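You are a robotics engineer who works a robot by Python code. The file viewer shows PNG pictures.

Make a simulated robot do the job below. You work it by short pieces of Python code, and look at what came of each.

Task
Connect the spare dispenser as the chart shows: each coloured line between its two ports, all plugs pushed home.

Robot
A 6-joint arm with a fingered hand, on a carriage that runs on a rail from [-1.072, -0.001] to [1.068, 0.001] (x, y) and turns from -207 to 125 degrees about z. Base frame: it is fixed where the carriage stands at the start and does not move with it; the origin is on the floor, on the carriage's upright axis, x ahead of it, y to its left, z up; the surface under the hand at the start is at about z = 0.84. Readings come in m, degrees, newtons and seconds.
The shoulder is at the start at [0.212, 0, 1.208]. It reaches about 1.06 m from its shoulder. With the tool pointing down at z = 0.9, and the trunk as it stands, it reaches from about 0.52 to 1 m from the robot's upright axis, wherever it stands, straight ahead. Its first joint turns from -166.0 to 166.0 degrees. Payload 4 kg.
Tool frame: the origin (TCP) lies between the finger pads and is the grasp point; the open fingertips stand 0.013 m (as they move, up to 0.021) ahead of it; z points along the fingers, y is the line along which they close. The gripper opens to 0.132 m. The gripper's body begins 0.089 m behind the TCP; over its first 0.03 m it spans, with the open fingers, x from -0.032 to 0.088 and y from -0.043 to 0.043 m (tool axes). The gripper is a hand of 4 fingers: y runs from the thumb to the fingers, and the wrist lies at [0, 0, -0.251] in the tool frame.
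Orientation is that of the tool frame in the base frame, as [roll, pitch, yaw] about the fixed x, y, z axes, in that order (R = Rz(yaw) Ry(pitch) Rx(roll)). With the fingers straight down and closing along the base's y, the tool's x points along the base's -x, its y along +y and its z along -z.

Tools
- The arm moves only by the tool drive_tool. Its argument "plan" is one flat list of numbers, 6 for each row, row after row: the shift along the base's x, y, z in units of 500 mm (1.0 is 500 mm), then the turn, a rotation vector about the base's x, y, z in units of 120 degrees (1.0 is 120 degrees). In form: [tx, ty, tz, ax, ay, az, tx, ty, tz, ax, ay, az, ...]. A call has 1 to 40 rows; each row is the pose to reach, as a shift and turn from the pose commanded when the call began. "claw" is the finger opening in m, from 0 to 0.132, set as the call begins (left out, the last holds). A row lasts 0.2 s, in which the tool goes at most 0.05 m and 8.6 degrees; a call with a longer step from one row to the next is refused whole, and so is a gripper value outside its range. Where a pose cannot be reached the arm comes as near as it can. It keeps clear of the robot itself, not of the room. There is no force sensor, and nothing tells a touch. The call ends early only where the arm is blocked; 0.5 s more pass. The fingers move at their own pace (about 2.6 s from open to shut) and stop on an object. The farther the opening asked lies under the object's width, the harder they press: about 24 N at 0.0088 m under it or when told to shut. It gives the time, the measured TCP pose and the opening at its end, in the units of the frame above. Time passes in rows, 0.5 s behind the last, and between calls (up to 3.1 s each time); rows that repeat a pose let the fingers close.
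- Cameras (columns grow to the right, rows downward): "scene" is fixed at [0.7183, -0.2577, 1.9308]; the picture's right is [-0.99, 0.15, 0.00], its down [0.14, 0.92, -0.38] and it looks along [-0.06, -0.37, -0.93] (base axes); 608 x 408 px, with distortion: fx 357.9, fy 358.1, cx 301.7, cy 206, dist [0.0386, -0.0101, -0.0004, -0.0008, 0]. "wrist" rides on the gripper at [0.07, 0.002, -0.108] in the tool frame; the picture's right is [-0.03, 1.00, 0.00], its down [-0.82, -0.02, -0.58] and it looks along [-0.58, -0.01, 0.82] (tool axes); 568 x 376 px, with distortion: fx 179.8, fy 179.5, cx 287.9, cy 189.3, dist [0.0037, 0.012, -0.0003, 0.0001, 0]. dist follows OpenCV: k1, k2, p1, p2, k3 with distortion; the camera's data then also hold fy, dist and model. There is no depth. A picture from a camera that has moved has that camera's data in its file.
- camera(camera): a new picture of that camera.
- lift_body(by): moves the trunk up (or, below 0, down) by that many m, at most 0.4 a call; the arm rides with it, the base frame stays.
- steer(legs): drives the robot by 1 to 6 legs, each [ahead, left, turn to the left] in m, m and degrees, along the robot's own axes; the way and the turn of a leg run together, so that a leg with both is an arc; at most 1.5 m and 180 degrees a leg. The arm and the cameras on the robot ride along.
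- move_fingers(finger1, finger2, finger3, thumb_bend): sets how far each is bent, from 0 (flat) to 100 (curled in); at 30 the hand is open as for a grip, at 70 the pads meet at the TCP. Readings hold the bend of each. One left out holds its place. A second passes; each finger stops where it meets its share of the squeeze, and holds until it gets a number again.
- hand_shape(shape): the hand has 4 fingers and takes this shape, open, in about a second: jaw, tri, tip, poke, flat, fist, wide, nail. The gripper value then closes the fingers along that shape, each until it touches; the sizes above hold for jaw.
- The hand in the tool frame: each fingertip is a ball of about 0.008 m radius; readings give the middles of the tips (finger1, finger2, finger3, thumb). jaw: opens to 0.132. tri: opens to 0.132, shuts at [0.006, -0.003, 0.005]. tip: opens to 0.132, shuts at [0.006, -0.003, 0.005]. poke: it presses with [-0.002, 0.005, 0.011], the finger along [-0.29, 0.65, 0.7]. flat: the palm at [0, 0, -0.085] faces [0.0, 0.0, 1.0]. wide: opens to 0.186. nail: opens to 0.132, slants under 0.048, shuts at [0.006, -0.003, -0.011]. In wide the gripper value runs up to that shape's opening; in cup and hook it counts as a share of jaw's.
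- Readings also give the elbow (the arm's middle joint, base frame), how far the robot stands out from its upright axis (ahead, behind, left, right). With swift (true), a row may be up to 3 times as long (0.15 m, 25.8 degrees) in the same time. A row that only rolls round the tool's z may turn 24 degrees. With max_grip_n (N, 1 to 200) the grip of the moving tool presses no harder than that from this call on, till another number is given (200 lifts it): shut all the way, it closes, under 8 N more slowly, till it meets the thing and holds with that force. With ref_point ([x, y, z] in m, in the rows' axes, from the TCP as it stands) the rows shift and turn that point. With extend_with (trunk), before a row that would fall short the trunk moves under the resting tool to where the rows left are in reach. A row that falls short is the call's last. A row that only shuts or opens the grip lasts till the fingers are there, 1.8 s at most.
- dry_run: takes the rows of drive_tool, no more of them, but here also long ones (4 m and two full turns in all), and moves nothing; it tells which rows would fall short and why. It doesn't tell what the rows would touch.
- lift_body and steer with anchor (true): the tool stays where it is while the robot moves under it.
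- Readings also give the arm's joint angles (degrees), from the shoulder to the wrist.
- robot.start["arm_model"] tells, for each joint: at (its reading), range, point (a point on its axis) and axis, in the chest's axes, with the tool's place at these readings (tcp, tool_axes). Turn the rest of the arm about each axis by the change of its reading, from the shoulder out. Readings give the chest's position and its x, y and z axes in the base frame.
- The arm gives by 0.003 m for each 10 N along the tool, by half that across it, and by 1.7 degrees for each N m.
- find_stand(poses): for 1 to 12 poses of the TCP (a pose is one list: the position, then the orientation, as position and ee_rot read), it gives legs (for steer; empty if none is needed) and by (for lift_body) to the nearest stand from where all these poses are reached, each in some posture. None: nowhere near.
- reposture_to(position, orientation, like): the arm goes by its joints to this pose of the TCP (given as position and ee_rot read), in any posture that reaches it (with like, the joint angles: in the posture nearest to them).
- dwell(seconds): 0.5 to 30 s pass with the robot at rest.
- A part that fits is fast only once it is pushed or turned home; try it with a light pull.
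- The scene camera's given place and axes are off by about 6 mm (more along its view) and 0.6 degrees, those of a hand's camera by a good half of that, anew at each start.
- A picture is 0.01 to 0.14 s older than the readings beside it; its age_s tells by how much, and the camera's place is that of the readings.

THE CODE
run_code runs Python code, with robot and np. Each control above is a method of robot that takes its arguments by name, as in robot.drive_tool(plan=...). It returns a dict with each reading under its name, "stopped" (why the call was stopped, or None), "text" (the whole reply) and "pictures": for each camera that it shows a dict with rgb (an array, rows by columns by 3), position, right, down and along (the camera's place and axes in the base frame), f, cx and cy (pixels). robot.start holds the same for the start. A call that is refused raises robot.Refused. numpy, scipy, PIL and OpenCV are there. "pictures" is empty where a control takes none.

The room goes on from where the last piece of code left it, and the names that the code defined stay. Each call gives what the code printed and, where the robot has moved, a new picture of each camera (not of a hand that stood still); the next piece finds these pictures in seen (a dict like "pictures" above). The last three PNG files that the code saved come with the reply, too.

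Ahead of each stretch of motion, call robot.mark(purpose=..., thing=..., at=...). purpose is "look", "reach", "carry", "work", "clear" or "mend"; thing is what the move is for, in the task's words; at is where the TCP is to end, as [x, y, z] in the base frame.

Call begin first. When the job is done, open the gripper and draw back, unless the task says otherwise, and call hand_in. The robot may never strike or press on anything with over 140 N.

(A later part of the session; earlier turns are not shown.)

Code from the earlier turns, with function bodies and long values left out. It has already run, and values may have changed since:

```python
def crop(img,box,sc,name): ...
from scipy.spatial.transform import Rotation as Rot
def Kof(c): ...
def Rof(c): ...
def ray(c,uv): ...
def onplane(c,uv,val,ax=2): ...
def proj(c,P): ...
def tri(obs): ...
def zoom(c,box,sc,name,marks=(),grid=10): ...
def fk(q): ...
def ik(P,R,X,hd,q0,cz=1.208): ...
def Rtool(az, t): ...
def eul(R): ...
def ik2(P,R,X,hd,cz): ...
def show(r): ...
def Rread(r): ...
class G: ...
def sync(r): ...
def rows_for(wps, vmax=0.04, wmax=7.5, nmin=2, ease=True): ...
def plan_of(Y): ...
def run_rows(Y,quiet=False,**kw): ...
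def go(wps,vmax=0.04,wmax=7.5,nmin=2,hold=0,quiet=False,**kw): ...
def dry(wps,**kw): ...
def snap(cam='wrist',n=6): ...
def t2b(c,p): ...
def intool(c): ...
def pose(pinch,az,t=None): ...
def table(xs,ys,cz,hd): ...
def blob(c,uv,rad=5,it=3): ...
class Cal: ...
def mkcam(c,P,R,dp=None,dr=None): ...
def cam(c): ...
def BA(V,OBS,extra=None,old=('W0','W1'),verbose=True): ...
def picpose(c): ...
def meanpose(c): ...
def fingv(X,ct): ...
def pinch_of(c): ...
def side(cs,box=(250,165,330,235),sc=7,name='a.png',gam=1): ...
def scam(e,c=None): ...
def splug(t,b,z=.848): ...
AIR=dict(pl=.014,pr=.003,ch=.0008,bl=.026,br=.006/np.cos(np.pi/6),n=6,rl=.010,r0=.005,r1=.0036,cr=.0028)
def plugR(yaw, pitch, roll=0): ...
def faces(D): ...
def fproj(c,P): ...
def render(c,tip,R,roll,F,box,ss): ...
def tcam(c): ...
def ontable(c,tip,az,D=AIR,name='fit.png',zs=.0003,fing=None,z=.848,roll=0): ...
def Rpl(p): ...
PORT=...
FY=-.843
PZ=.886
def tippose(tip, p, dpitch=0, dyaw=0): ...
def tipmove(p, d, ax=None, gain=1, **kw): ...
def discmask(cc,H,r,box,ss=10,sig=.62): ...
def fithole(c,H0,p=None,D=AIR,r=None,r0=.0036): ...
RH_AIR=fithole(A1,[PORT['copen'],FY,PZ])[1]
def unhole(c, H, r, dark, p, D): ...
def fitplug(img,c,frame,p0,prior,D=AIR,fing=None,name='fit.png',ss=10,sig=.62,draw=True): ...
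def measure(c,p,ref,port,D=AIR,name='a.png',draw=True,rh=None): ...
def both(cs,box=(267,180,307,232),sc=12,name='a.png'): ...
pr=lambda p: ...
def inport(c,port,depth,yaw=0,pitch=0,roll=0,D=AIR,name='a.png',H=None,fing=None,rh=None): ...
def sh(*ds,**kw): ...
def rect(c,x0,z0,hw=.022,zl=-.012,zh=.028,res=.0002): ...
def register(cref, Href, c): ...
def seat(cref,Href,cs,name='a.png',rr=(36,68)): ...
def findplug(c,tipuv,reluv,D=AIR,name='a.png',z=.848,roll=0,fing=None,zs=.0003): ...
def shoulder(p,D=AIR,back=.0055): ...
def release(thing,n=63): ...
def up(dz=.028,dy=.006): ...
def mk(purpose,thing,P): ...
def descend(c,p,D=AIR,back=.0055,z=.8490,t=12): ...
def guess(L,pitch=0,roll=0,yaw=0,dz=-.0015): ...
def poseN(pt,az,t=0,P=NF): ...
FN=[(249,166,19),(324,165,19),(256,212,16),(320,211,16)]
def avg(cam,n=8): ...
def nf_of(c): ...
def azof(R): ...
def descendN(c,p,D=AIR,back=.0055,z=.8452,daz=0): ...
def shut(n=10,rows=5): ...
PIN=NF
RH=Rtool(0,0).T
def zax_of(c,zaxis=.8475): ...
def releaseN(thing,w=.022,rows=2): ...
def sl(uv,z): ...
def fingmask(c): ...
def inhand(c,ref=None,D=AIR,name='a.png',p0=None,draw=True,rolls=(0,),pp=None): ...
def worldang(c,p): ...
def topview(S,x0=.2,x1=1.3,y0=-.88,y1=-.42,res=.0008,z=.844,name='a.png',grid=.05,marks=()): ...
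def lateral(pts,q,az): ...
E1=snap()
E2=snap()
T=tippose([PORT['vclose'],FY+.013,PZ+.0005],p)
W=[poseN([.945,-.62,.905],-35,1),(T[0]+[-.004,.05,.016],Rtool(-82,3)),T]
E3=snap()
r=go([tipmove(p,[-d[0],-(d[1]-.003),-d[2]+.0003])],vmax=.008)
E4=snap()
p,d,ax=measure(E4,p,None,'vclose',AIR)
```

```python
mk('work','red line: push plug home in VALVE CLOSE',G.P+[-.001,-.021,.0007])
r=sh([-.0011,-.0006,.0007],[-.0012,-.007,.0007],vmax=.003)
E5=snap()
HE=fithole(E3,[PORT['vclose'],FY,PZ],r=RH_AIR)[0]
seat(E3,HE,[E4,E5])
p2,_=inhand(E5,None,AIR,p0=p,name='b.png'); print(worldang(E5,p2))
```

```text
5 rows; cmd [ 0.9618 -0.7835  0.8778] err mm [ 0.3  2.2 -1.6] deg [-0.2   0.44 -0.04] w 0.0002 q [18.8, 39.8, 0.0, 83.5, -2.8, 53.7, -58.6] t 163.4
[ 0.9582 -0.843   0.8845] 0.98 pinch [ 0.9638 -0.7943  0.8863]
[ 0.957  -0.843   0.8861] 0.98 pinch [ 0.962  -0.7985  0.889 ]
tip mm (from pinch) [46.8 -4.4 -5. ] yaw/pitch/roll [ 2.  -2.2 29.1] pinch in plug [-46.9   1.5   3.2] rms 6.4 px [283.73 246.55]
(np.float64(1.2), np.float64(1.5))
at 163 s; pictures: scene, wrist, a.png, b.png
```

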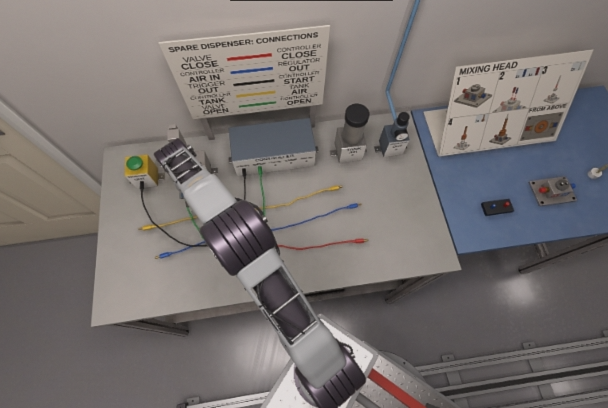

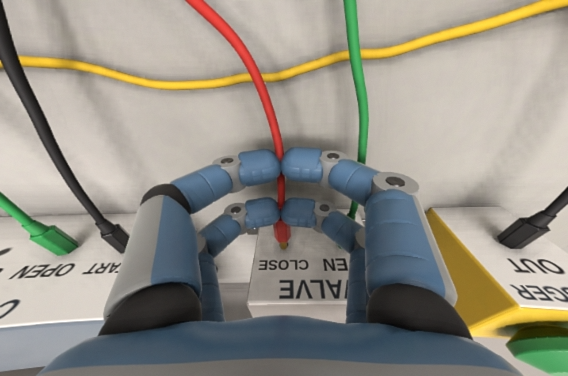

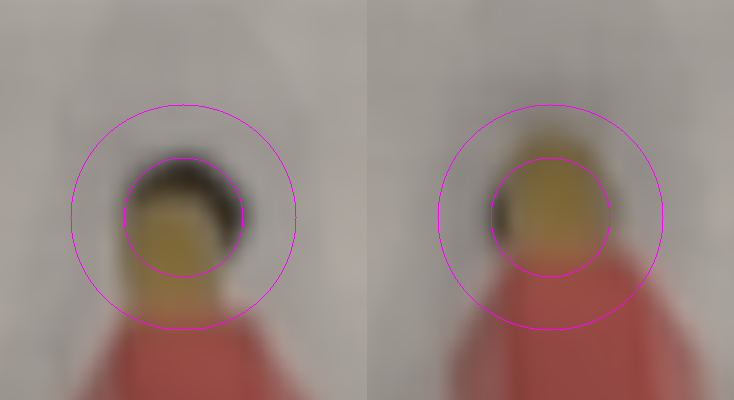

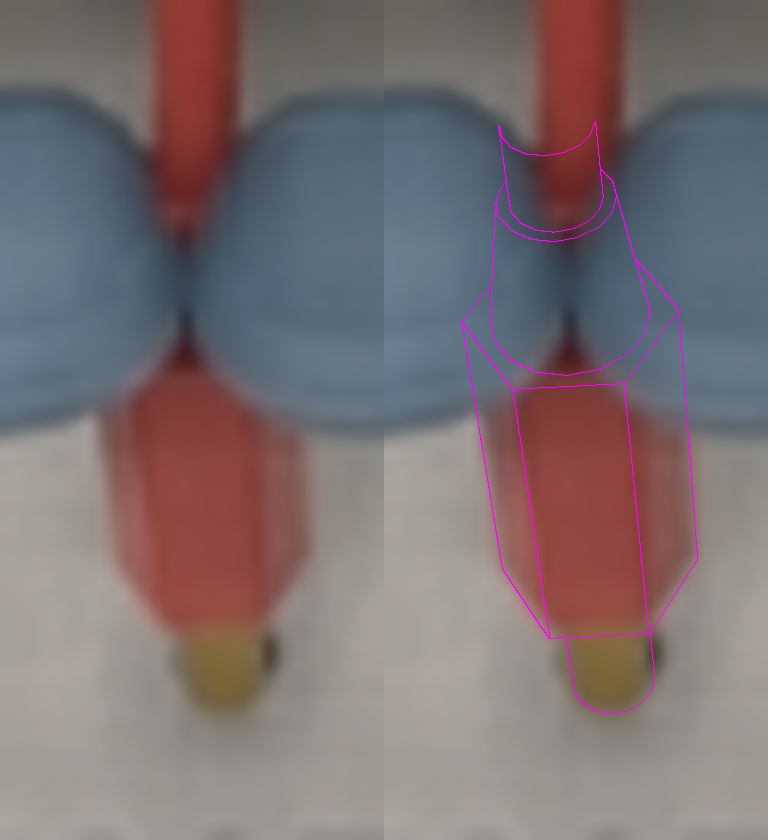

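```python
cc=cam(E5);H5,_=register(E3,HE,E5)
u=proj(tcam(E5),p2[:3]);Tt=onplane(cc,u,FY+.0001,1);print('tip if on face',Tt,'tip-hole mm',((Tt-H5)*1e3).round(2))
tl=cc['tR'].T@(Tt-cc['tP']);print('tip from pinch',((tl-PIN)@RH*1e3).round(1))
for c in(E3,E4):
    k=cam(c);H,_=register(E3,HE,c);print('earlier tip-hole',((k['tP']+k['tR']@tl-H)*1e3).round(1))
both([E4,E5],(272,232,296,258),20,'a.png')
```

```text
tip if on face [ 0.9572 -0.8429  0.8887] tip-hole mm [0.24 0.1  2.58]
tip from pinch [44.4 -4.2 -3.2]
earlier tip-hole [ 0.8 16.2  1.9]
earlier tip-hole [1.  4.3 1.5]
at 163 s; pictures: a.png
```

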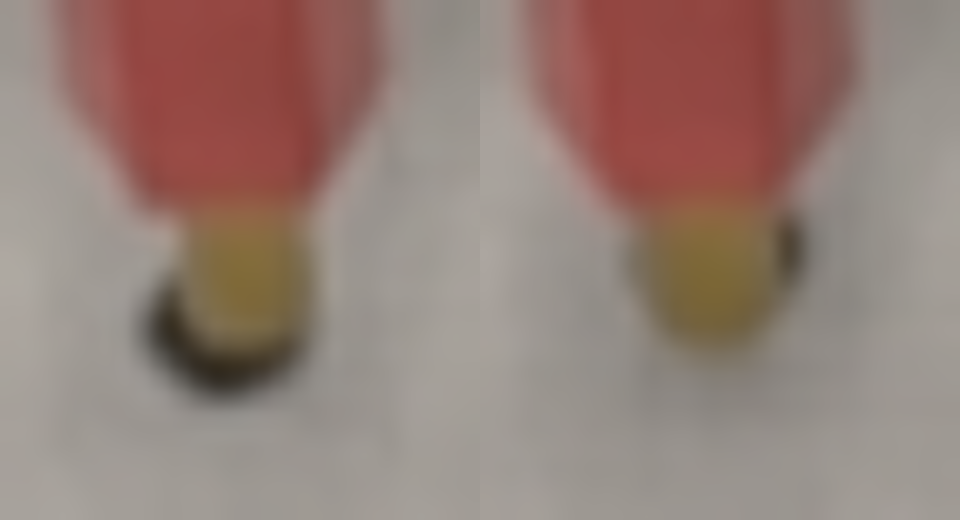

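```python
p=p2.copy();p[:3]=tl;p[4]=0
mk('mend','red line: pin met the rim of VALVE CLOSE, lower it into the socket',G.P+[0,-.004,-.001])
Rl=Rot.from_rotvec([np.radians(2),0,0]).as_matrix()@G.R
print('pitch after',np.degrees(np.arcsin((Rl@Rpl(p)[:,0])[2])))
t0=G.P+G.R@tl
W=[(t0+[0,.0038,-.0003]-G.R@tl,G.R),(t0+[0,.0038,-.0023]-Rl@tl,Rl)]
r=go(W,vmax=.004)
E6=snap()
cc=cam(E6);H6,_=register(E3,HE,E6);print('tip-hole',((cc['tP']+cc['tR']@tl-H6)*1e3).round(1))
both([E5,E6],(272,232,296,258),20,'a.png')
```

```text
pitch after 1.4963321612726825
3 rows; cmd [ 0.9618 -0.7793  0.8776] err mm [-0.1 -0.1 -0.8] deg [-0.3   0.22 -0.12] w 0.0002 q [19.3, 40.5, 0.0, 82.1, -1.1, 56.0, -60.0] t 164.3
tip-hole [-0.3  0.9  0.4]
at 164 s; pictures: scene, wrist, a.png
```

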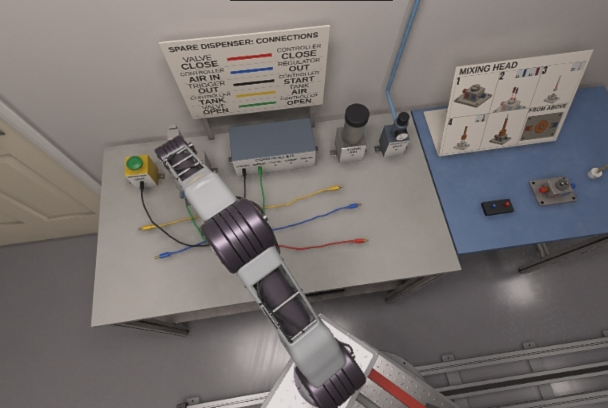

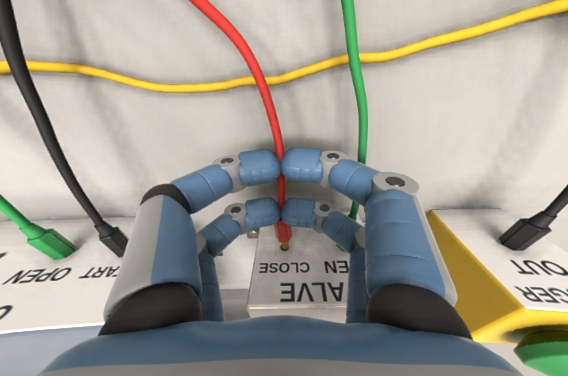

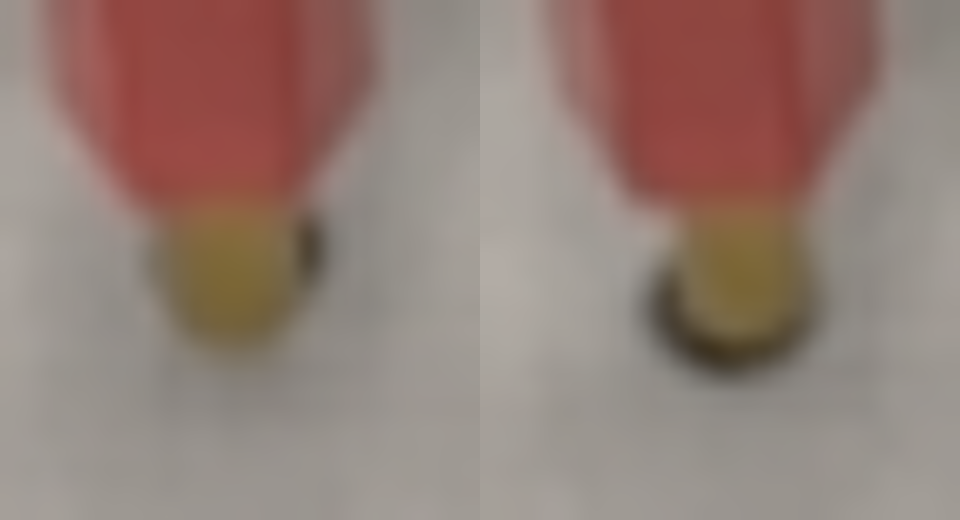

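```python
mk('work','red line: push plug home in VALVE CLOSE',G.P+[0,-.021,0])
r=sh([-.0003,-.006,-.0002],vmax=.003)
E7=snap()
seat(E3,HE,[E6,E7])
both([E6,E7],(272,232,296,258),20,'b.png')
```

```text
4 rows; cmd [ 0.9615 -0.7853  0.8774] err mm [ 0.2  0.3 -0.8] deg [-0.2   0.22 -0.22] w 0.0002 q [19.5, 41.1, 0.0, 81.0, -1.1, 56.6, -60.2] t 165.5
[ 0.9582 -0.843   0.8857] 0.98 pinch [ 0.9626 -0.7977  0.888 ]
[ 0.9572 -0.843   0.8861] 0.96 pinch [ 0.9615 -0.8023  0.8879]
at 165 s; pictures: scene, wrist, a.png, b.png
```

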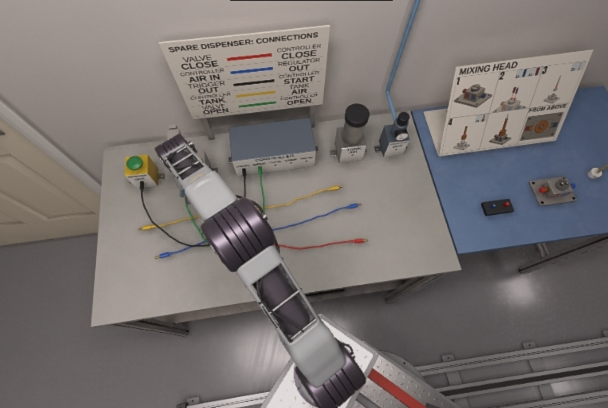

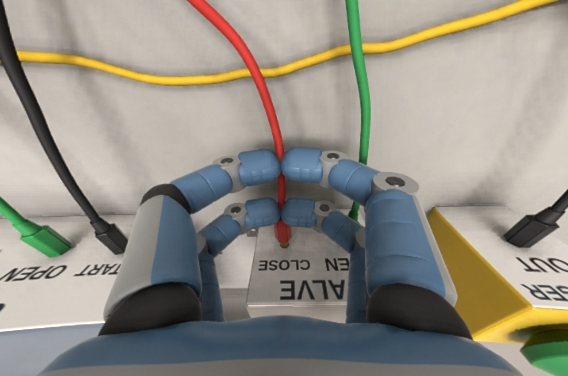

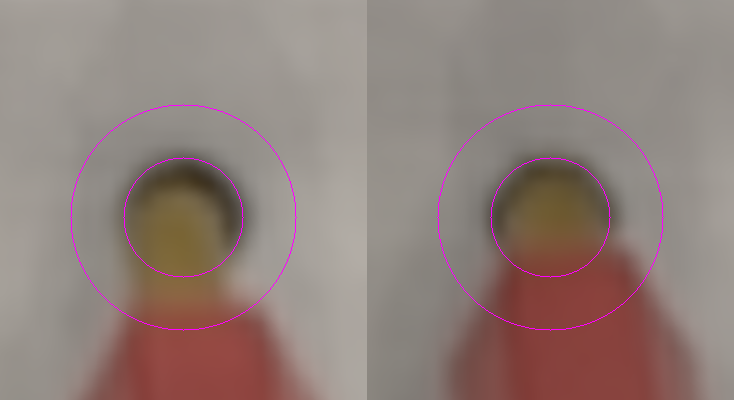

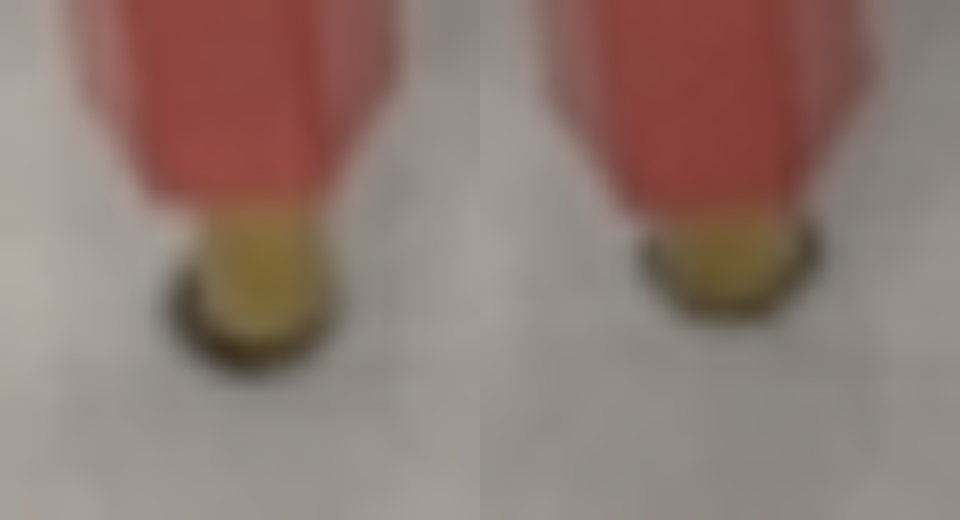

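```python
r=sh([0,-.0165,0],vmax=.004,max_grip_n=200)
print('lag',(np.array(r['position'])-G.P)*1e3)
E8=snap()
seat(E3,HE,[E7,E8])
both([E7,E8],(255,190,325,260),7,'b.png')
```

```text
6 rows; cmd [ 0.9615 -0.8018  0.8774] err mm [ 1.5  6.6 -0.2] deg [-0.    0.22 -0.22] w 0.0 q [19.9, 42.5, 0.0, 78.3, -1.1, 58.0, -60.5] t 166.8
lag [ 1.5433  6.6479 -0.2151]
[ 0.9572 -0.843   0.8861] 0.96 pinch [ 0.9615 -0.8023  0.8879]
[ 0.958  -0.843   0.8869] 0.95 pinch [ 0.9631 -0.8131  0.8886]
at 167 s; pictures: scene, wrist, a.png, b.png
```

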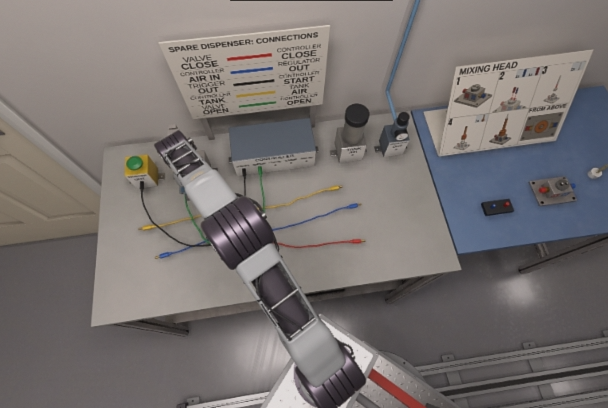

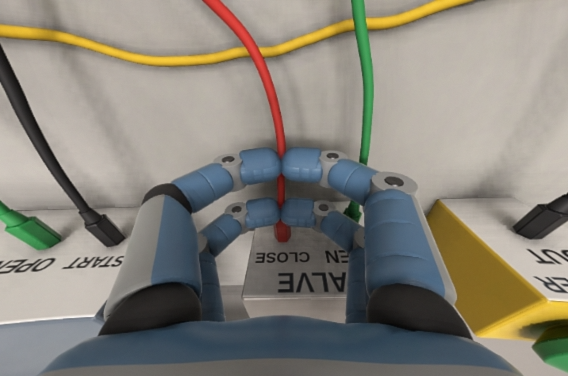

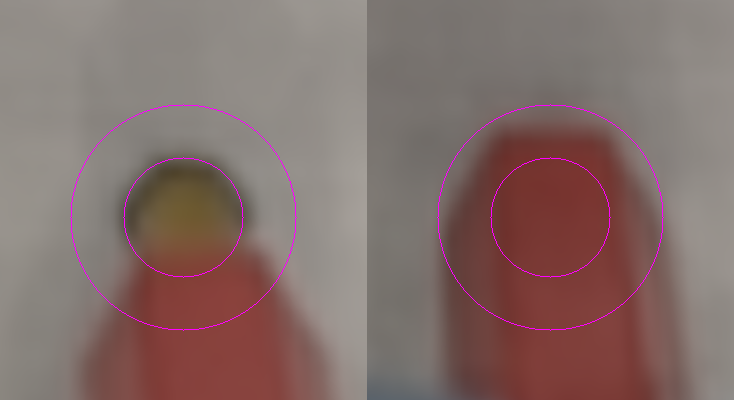

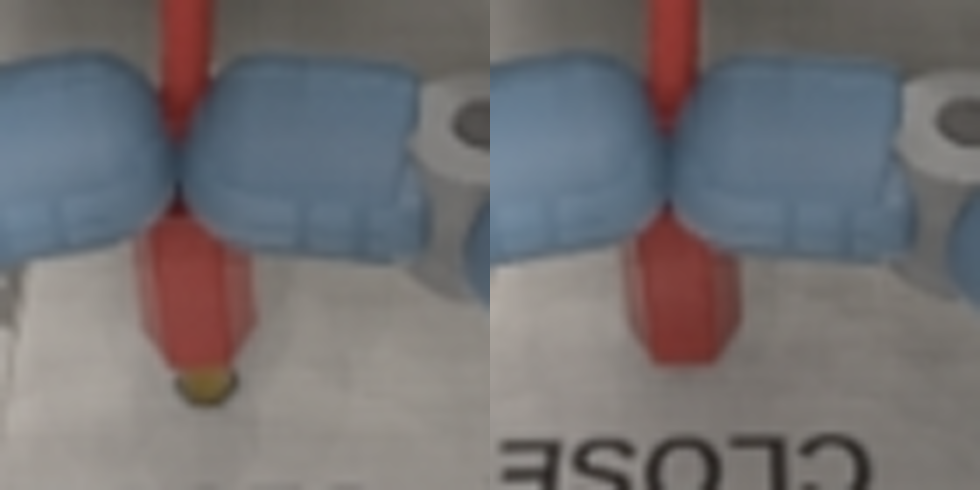

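```python
r=sh([0,-.0016,0],vmax=.004)
print('lag',(np.array(r['position'])-G.P)*1e3)
E9=snap()
seat(E3,HE,[E8,E9])
```

```text
2 rows; cmd [ 0.9615 -0.8034  0.8774] err mm [ 1.5  8.1 -0.2] deg [-0.1   0.32 -0.32] w 0.0 q [19.9, 42.6, 0.0, 78.3, -1.2, 57.9, -60.4] t 167.3
lag [ 1.5433  8.1479 -0.2151]
[ 0.958  -0.843   0.8869] 0.95 pinch [ 0.9631 -0.8131  0.8886]
[ 0.958  -0.843   0.8869] 0.94 pinch [ 0.9631 -0.8131  0.8887]
at 167 s; pictures: scene, wrist, a.png
```

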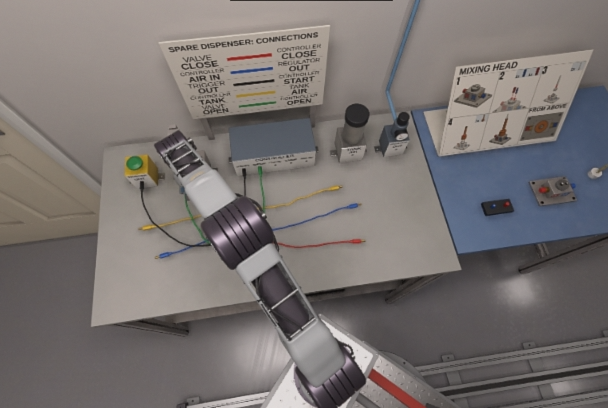

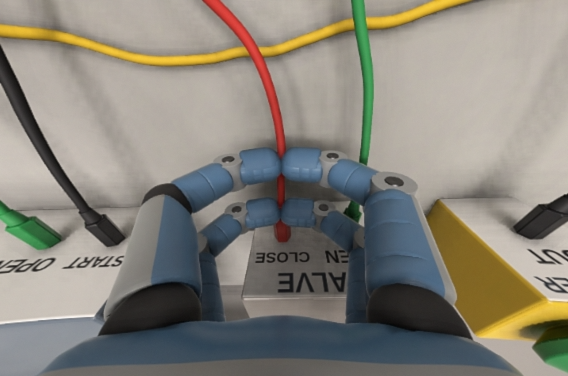

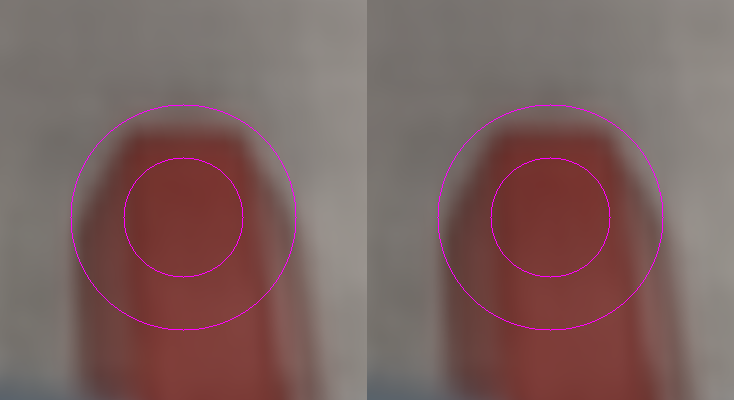

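```python
mk('work','red line: light pull on plug in VALVE CLOSE',G.P+[0,.0098,0])
r=sh([0,.0098,0],vmax=.005)
print('lag',(np.array(r['position'])-G.P)*1e3)
E10=snap()
seat(E3,HE,[E9,E10])
S=snap('scene',6);topview(S,name='b.png')
zoom(S,(310,175,400,260),10,'c.png')
```

```text
4 rows; cmd [ 0.9615 -0.7936  0.8774] err mm [ 0.4 -0.8 -0.2] deg [-0.3   0.12 -0.42] w 0.0 q [19.8, 42.1, 0.0, 79.1, -1.2, 57.3, -60.5] t 168.3
lag [ 0.4433 -0.7521 -0.2151]
[ 0.958  -0.843   0.8869] 0.94 pinch [ 0.9631 -0.8131  0.8887]
[ 0.9576 -0.843   0.8863] 0.94 pinch [ 0.962  -0.8119  0.8888]
at 168 s; pictures: scene, wrist, a.png, b.png, c.png
```

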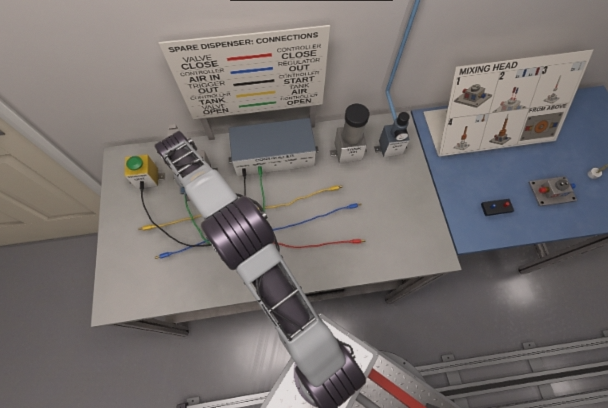

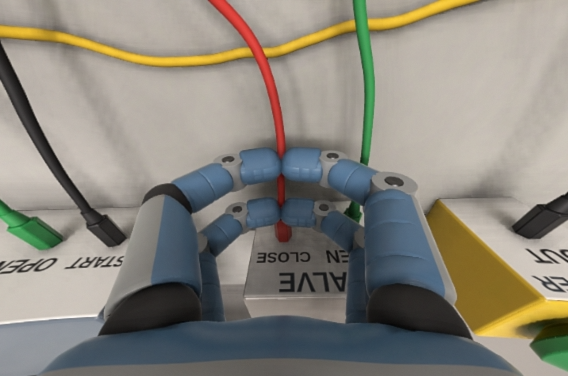

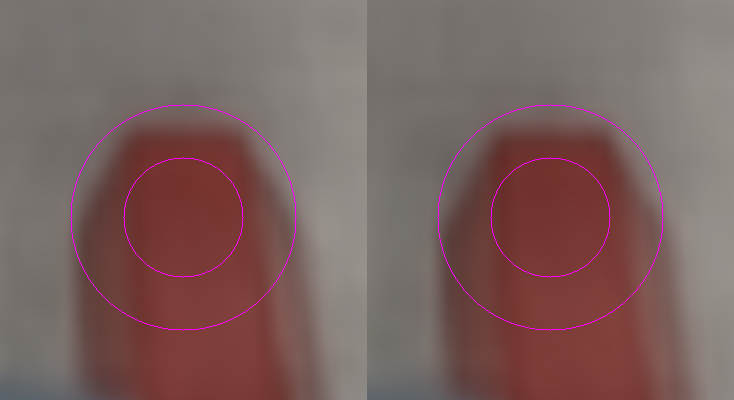

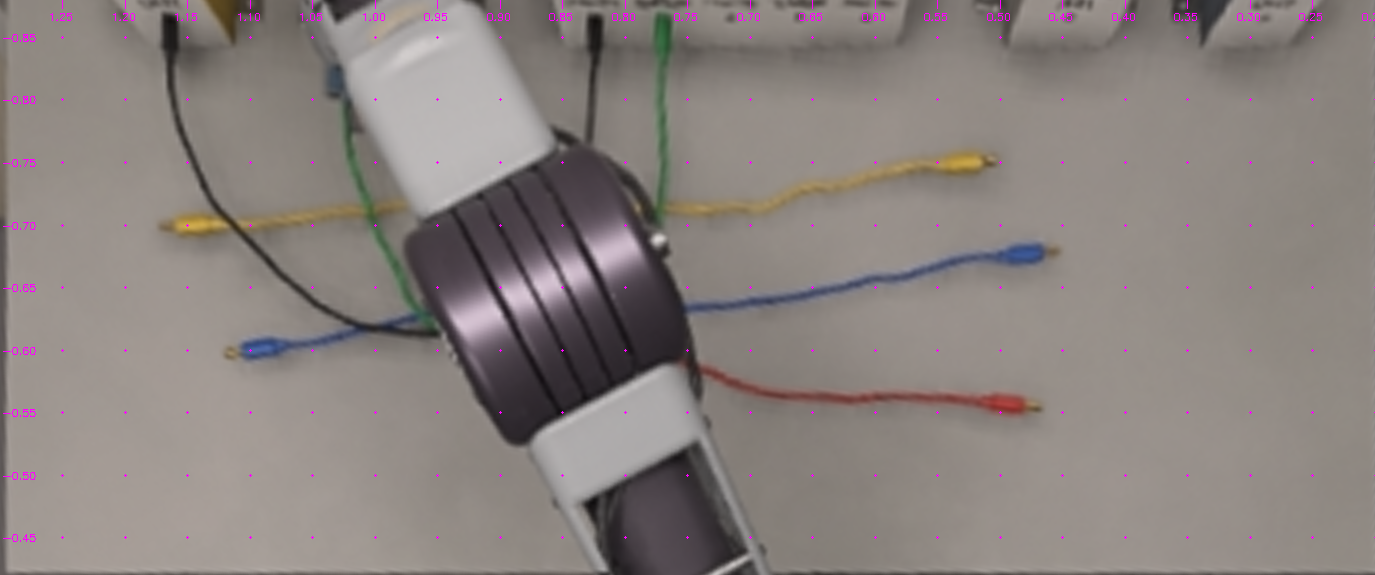

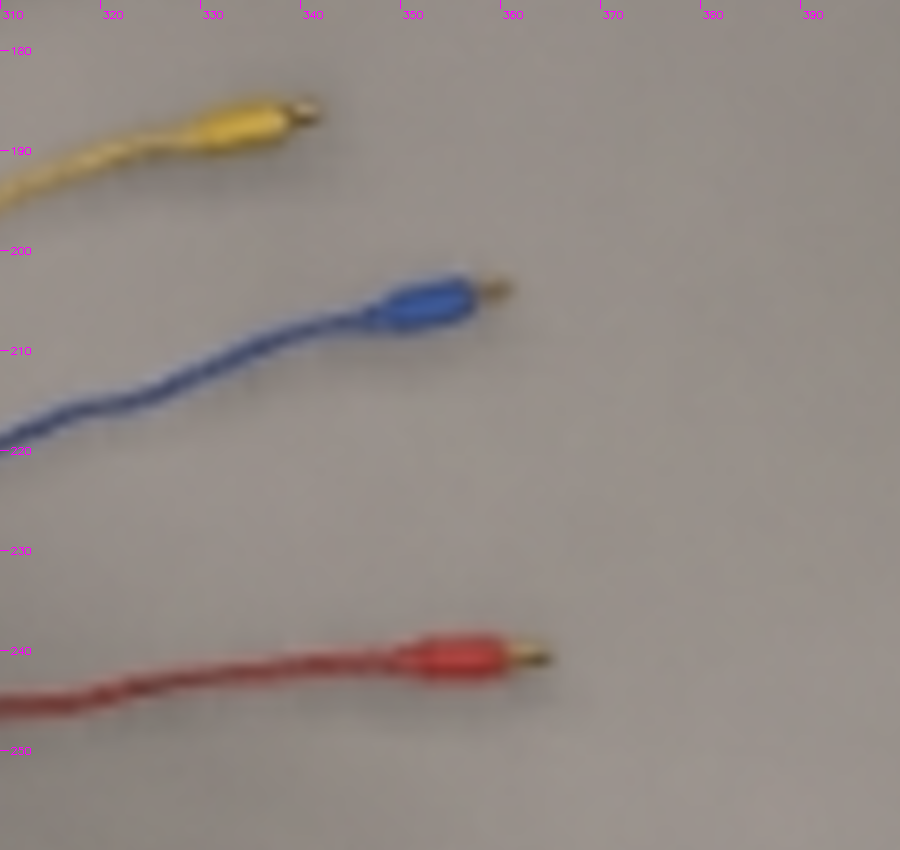

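```python
q,az=splug((365,240.7),(352.2,240.9))
pre=poseN([.5125,-.559,.877],-187)
W=[up(),poseN([.86,-.73,.945],-110),poseN([.60,-.585,.925],-172),pre]
t=robot.dry_run(plan=plan_of(rows_for(W)))['text'];print(t)
if 'every row is in reach' in t:
    releaseN('red line plug in VALVE CLOSE',w=.022)
    mk('reach','red line: second plug',poseN([.5125,-.559,.8452],-187)[0])
    r=go(W)
    F0=snap(); zoom(F0,(230,120,350,250),7,'a.png')
```

```text
tip [ 0.4679 -0.5522  0.848 ] len 0.0403 az 172.5 pinch [ 0.4983 -0.5562  0.848 ]
every row is in reach
fingertips at the last pose, as now bent (base frame): [[0.548, -0.568, 0.875], [0.513, -0.562, 0.877], [0.515, -0.548, 0.876], [0.551, -0.554, 0.875]]
17 rows; cmd [ 0.5304 -0.5612  0.866 ] err mm [ 0.3  0.7 -1.3] deg [ 0.36 -0.35  0.3 ] w 0.0222 q [67.3, 12.9, 0.0, 133.0, 0.3, 34.6, -12.8] t 173.3
at 173 s; pictures: scene, wrist, a.png
```

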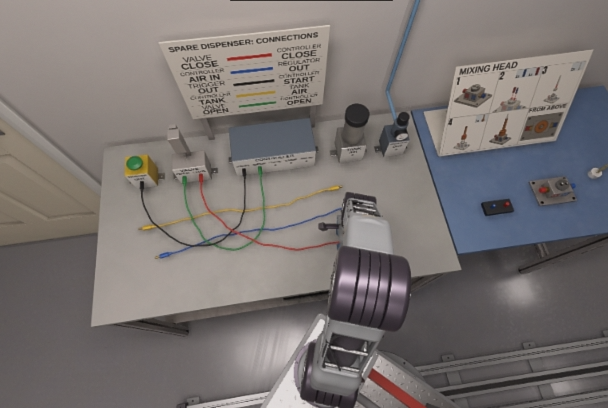

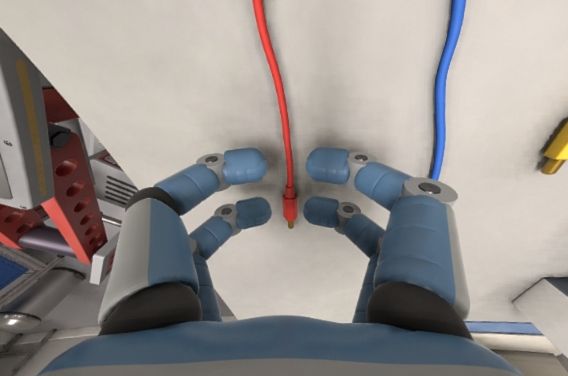

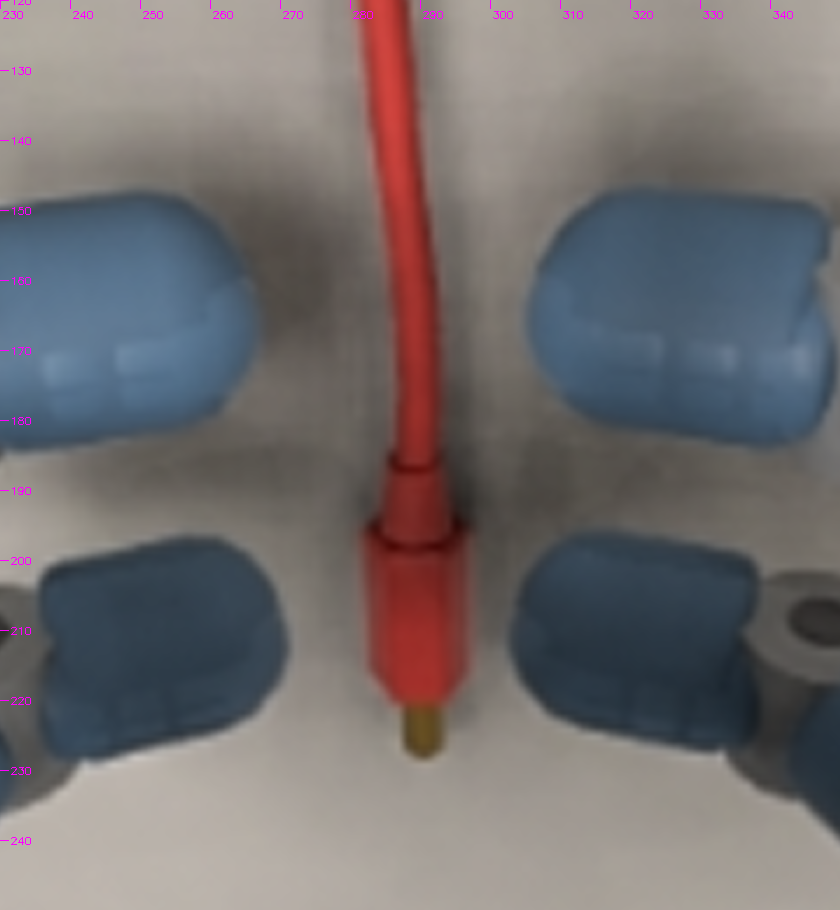

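```python
def Lof(c,p):
    a=np.array([np.cos(np.radians(p[3])),np.sin(np.radians(p[3])),0]);n=nf_of(c);print('L mm',round((p[:3]-n)@a*1e3,1),'pinch z',n[2].round(4));return (p[:3]-n)@a
pp1=findplug(E1,(296.3,249),(288,207),AIR,roll=0,fing=FN,name='c.png');Lof(E1,pp1)
pF=findplug(F0,(290.3,227),(289.3,187),AIR,roll=[15,30,45],fing=FN,z=.8472)
r=descendN(F0,pF,back=.006)
F1=snap(); zoom(F1,(230,140,350,270),7,'b.png')
```

```text
by hand: len 0.0488 az -5.7 | fit tip [ 0.9901 -0.5832  0.8479] az,pitch,roll [-5.5  0.3  3.3] rms 8.5
L mm 44.6 pinch z 0.849
by hand: len 0.0484 az 173.3 | fit tip [ 0.4677 -0.5539  0.8472] az,pitch,roll [173.2   0.3  27.8] rms 6.7
4 rows; cmd [ 0.5293 -0.5626  0.8342] err mm [ 1.1 -1.5  2.4] deg [ 0.29 -0.13  0.19] w 0.0228 q [67.1, 16.6, 0.0, 134.0, 0.0, 29.8, -12.4] t 174.6
at 175 s; pictures: scene, wrist, c.png, a.png, b.png
```

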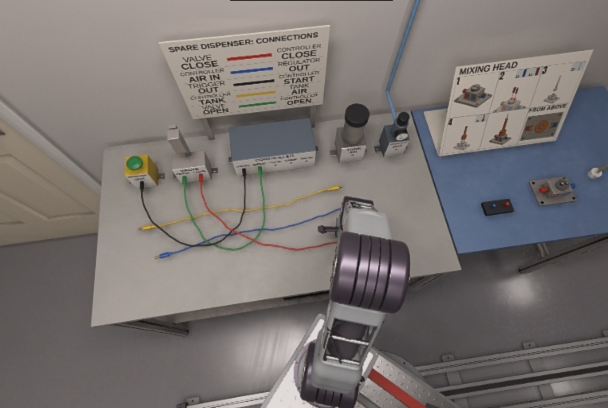

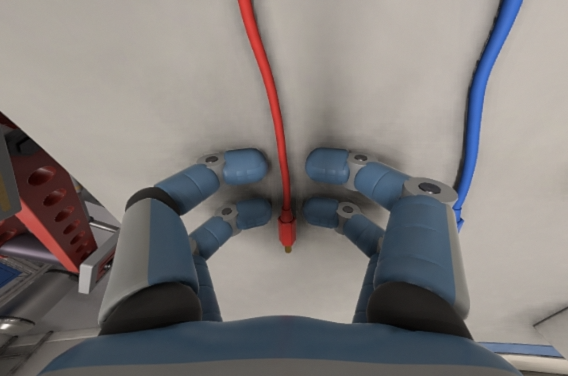

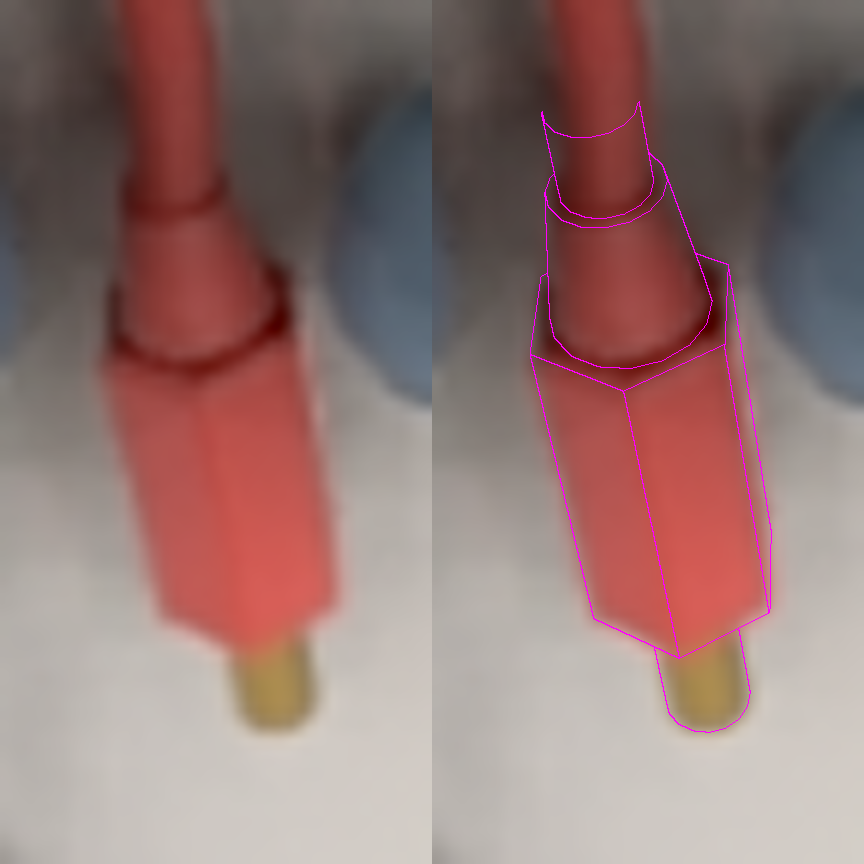

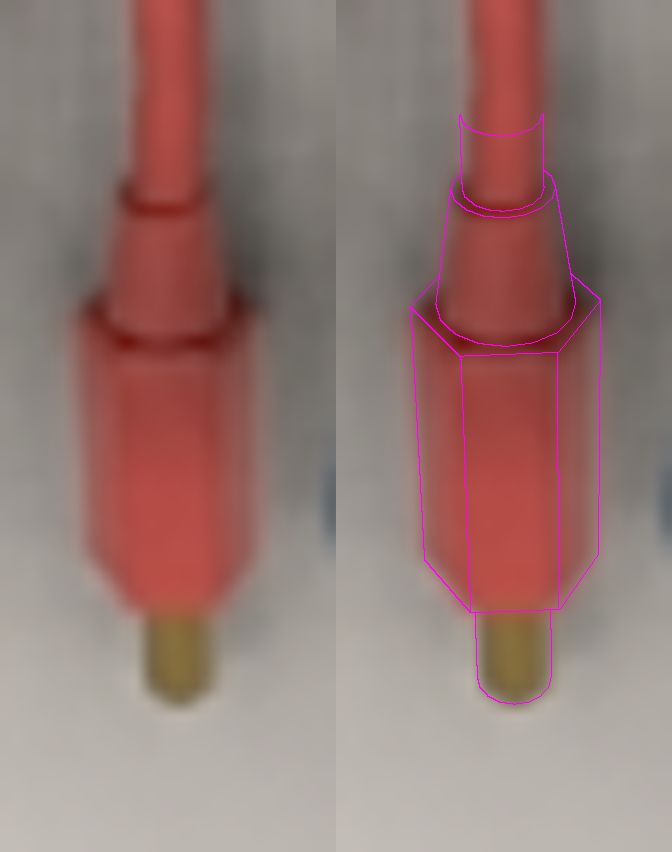

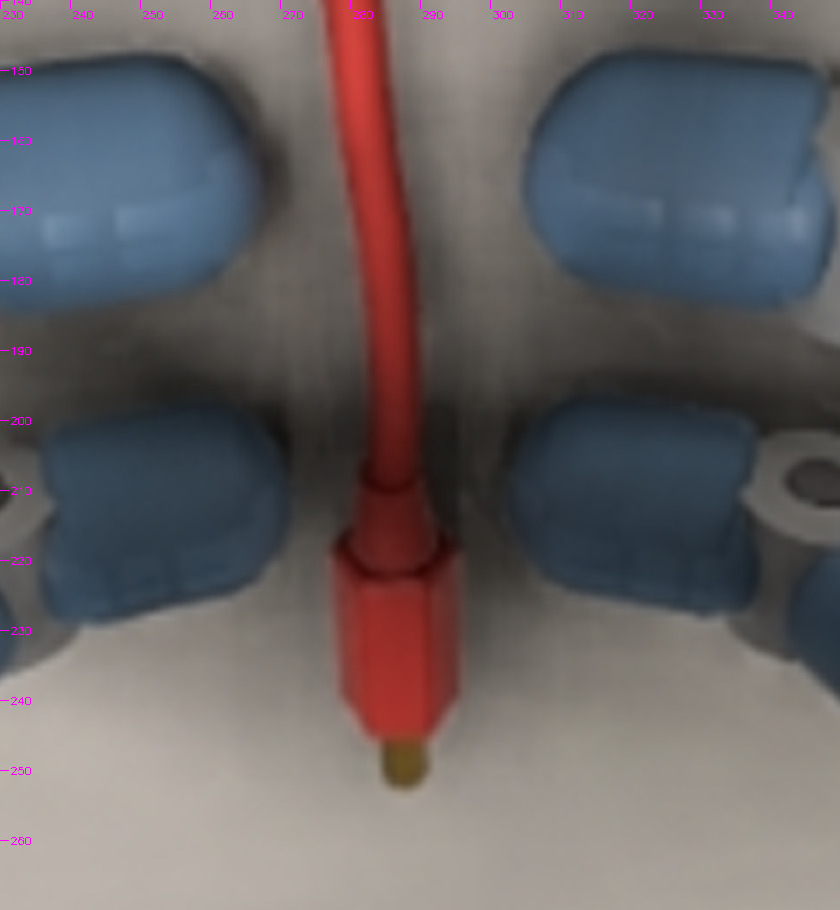

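```python
pF1=findplug(F1,(287.6,251.5),(285.6,210),AIR,roll=30,fing=FN,z=.8472,name='c.png');LF=Lof(F1,pF1)
shut(12,4)
mk('carry','red line: second plug to CONTROLLER CLOSE',poseN([PORT['cclose'],FY+.06,PZ],-90)[0])
r=sh([0,0,.028],vmax=.008)
F2=snap()
zoom(F2,(230,140,350,270),7,'b.png')
print(r['fingertips'])
G.pp=(-1.5,2)
refF=np.array([-LF,0,.003])
p,ref=inhand(F2,refF,AIR,p0=guess(LF,0,0,0),rolls=(0,15,30,45))
```

```text
by hand: len 0.0483 az 173.6 | fit tip [ 0.4678 -0.5543  0.8471] az,pitch,roll [173.4  -0.2  31.9] rms 6.2
L mm 45.4 pinch z 0.8473
4 rows; cmd [ 0.5293 -0.5626  0.8342] err mm [ 1.  -1.1  2.7] deg [ 0.3  -0.04  0.19] w 0.0004 q [67.1, 16.5, 0.0, 133.9, -0.1, 29.9, -12.3] t 175.9
0.0004 [[0.0182, 0.0078, -0.0097], [-0.0177, 0.0083, -0.0097], [-0.0182, -0.0079, -0.0107], [0.0185, -0.009, -0.0097]]
6 rows; cmd [ 0.5293 -0.5626  0.8622] err mm [ 0.3 -1.1 -0.9] deg [ 0.39 -0.15  0.09] w 0.0002 q [67.2, 13.4, 0.0, 133.0, 0.0, 34.1, -12.5] t 177.5
[[0.0176, 0.007, -0.01], [-0.0179, 0.0069, -0.0103], [-0.0181, -0.0064, -0.011], [0.0189, -0.0083, -0.0101]]
tip mm (from pinch) [45.2  5.3 -1.9] yaw/pitch/roll [ 5.4 -1.4 22.7] pinch in plug [-45.5  -0.8   0.8] rms 8.1 px [294.74 248.3 ]
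at 178 s; pictures: scene, wrist, c.png, b.png, a.png
```

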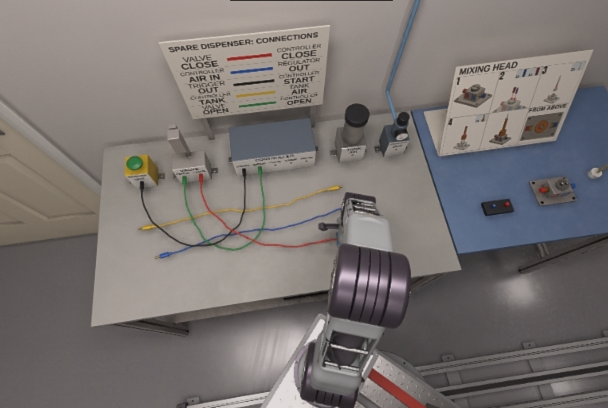

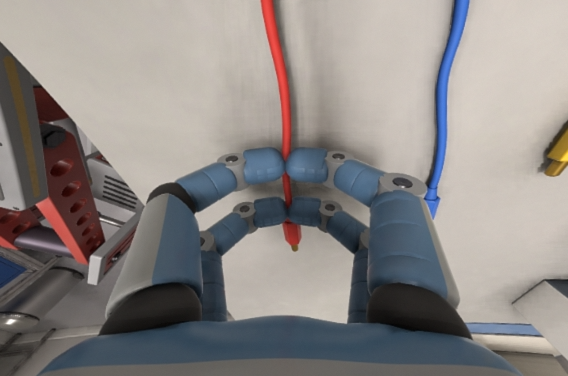

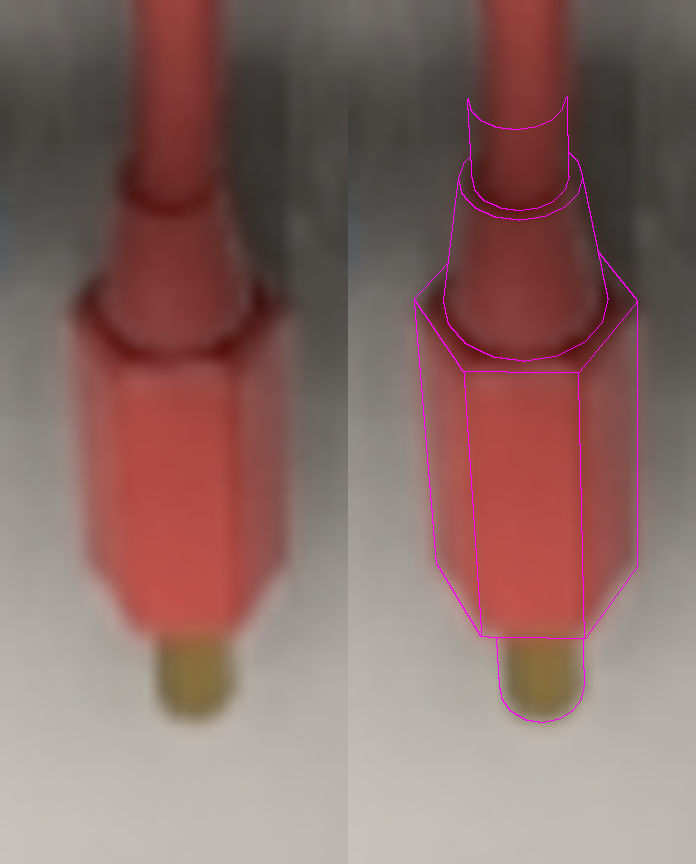

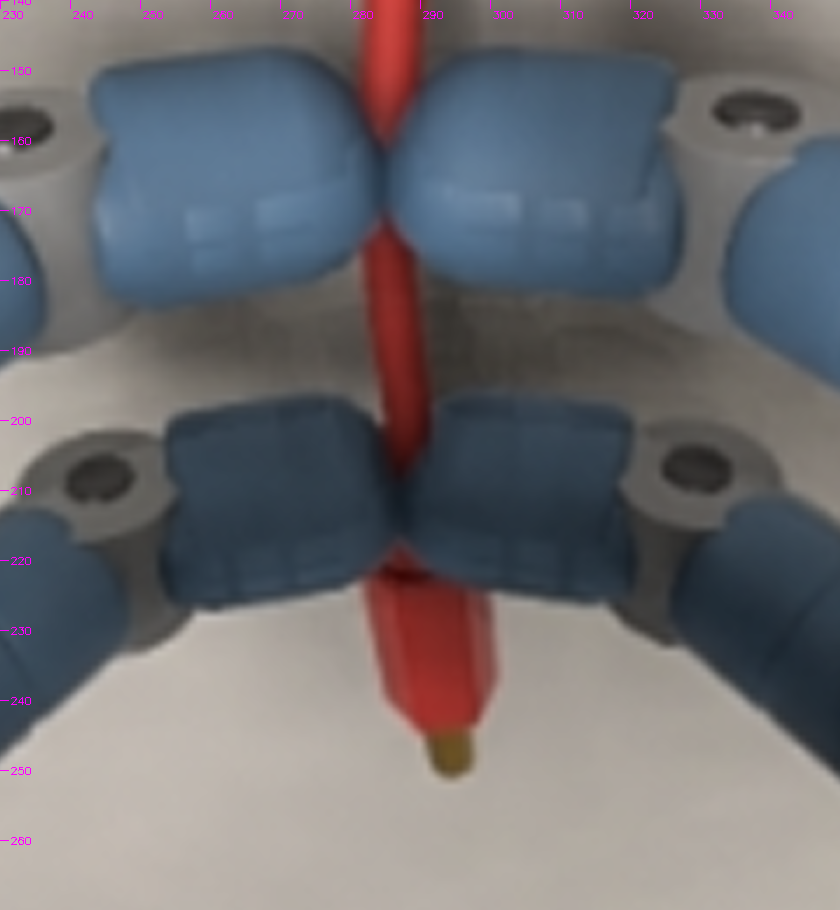

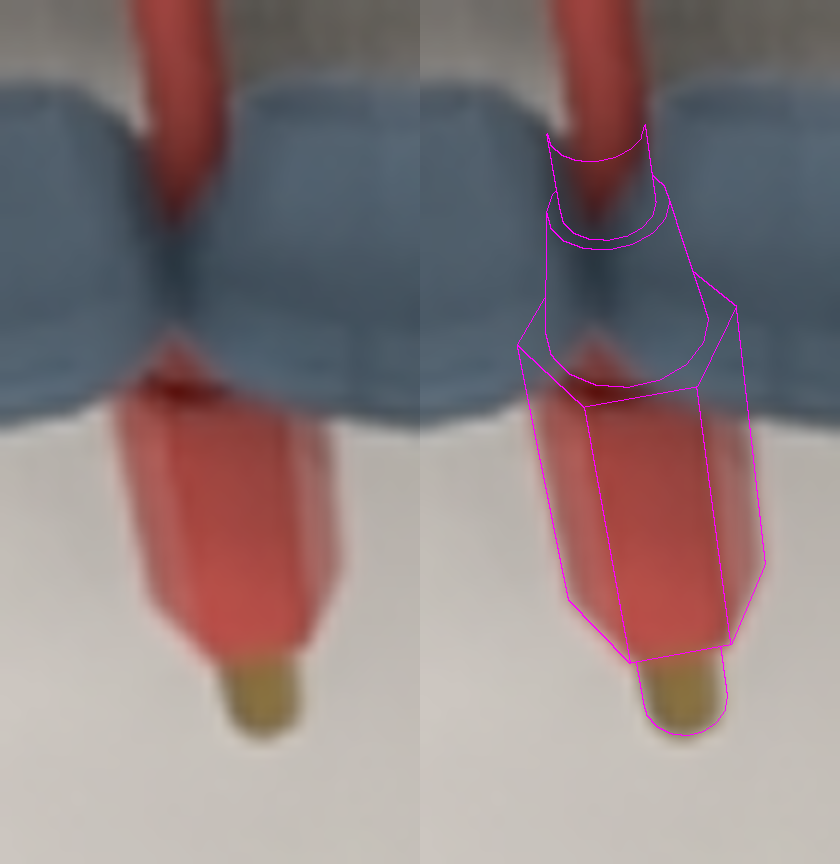

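```python
def scanL(c,p0,Ls=np.arange(.041,.0511,.001),D=AIR):
    out=[];pin=c['tips'][1:3].mean(0)*[0,1,0]+PIN;C=np.array(tcam(c)['position'])
    for L in Ls:
        q0=np.array(p0,float).copy();v=q0[:3]-C;s=(L+(PIN-C)@RH[:,0])/(v@RH[:,0]);q0[:3]=C+v*s
        pr=lambda p:np.r_[((p[:3]-PIN)@RH[:,0]-L)/.00003,(p[4]+1.5)/3,(p[5]-q0[5])/20]
        p,e,sd=fitplug(c['f32'],tcam(c),RH,q0,pr,D,fingmask(c),'x.png',draw=False)
        out.append((round(L*1e3,1),round(((p[:3]-PIN)@RH)[2]*1e3,1),round(p[4],1),round(e,2)))
    print(*[tuple(map(float,o)) for o in out],sep='\n')
pe=p2.copy()
scanL(E3,pe);print();scanL(F2,p)
```

```text
(41.0, -1.2, -1.7, 8.63)
(42.0, -1.8, -1.4, 8.52)
(43.0, -2.5, -1.4, 8.13)
(44.0, -3.3, -1.3, 8.03)
(45.0, -4.1, -1.8, 8.0)
(46.0, -4.9, -2.1, 7.77)
(47.0, -5.6, -1.8, 7.74)
(48.0, -6.3, -1.7, 7.38)
(49.0, -7.0, -1.5, 7.76)
(50.0, -7.7, -1.4, 7.81)
(51.0, -8.5, -2.0, 7.52)

(41.0, 1.0, -2.6, 9.21)
(42.0, 0.3, -2.4, 8.84)
(43.0, -0.4, -2.0, 8.58)
(44.0, -1.1, -1.9, 8.29)
(45.0, -1.8, -1.6, 8.07)
(46.0, -2.5, -1.8, 7.78)
(47.0, -3.2, -1.7, 7.65)
(48.0, -3.9, -1.4, 7.58)
(49.0, -4.5, -1.1, 7.62)
(50.0, -5.2, -1.0, 7.64)
(51.0, -5.9, -0.9, 7.69)
at 178 s; pictures: none, as the robot has not moved
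```

```python
LF=.047;refF=np.array([-LF,0,.0025])
p,ref=inhand(F2,refF,AIR,p0=guess(LF,-1.5,23,5.4),draw=False)
T=tippose([PORT['cclose'],FY+.013,PZ+.0003],p)
print(azof(T[1]))
W=[poseN([.60,-.565,.93],-160,1),poseN([.715,-.61,.935],-120,1.5),(T[0]+[.008,.055,.02],Rtool(-98,1.5)),T]
mk('carry','red line: second plug to CONTROLLER CLOSE',T[0])
t=robot.dry_run(plan=plan_of(rows_for(W,vmax=.035)))['text'];print(t)
if 'every row is in reach' in t:
    r=go(W,vmax=.035)
    F3=snap()
    p,d,ax=measure(F3,p,refF,'cclose',AIR)
    zoom(F3,(220,170,350,300),7,'b.png')
```

```text
tip mm (from pinch) [46.7  5.3 -3. ] yaw/pitch/roll [ 5.4 -1.5 21.1] pinch in plug [-47.1  -0.7   1.7] rms 7.7 px [294.75 248.32]
-95.38054406400495
every row is in reach
fingertips at the last pose, as now bent (base frame): [[0.724, -0.748, 0.885], [0.721, -0.784, 0.886], [0.707, -0.783, 0.887], [0.709, -0.746, 0.885]]
16 rows; cmd [ 0.7149 -0.7653  0.8766] err mm [ 1.1 -0.3 -0.8] deg [ 0.02  0.24 -0.13] w 0.0002 q [41.4, 30.1, 0.0, 101.6, -0.5, 46.8, -77.7] t 181.2
tip mm (from pinch) [46.8  4.9 -3.3] yaw/pitch/roll [ 4.9 -1.7 19.7] pinch in plug [-47.1  -0.7   1.9] rms 5.4 px [294.27 248.07]
hole px [294.17 256.77] [ 0.7139 -0.843   0.8859] rms 4.1 | tip-hole mm [ 1.4 13.1 -0.2] | world yaw,pitch -0.7 -0.1 | tip(cmd)-tip [-1.5 -0.1  0.3]
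at 181 s; pictures: scene, wrist, a.png, b.png
```

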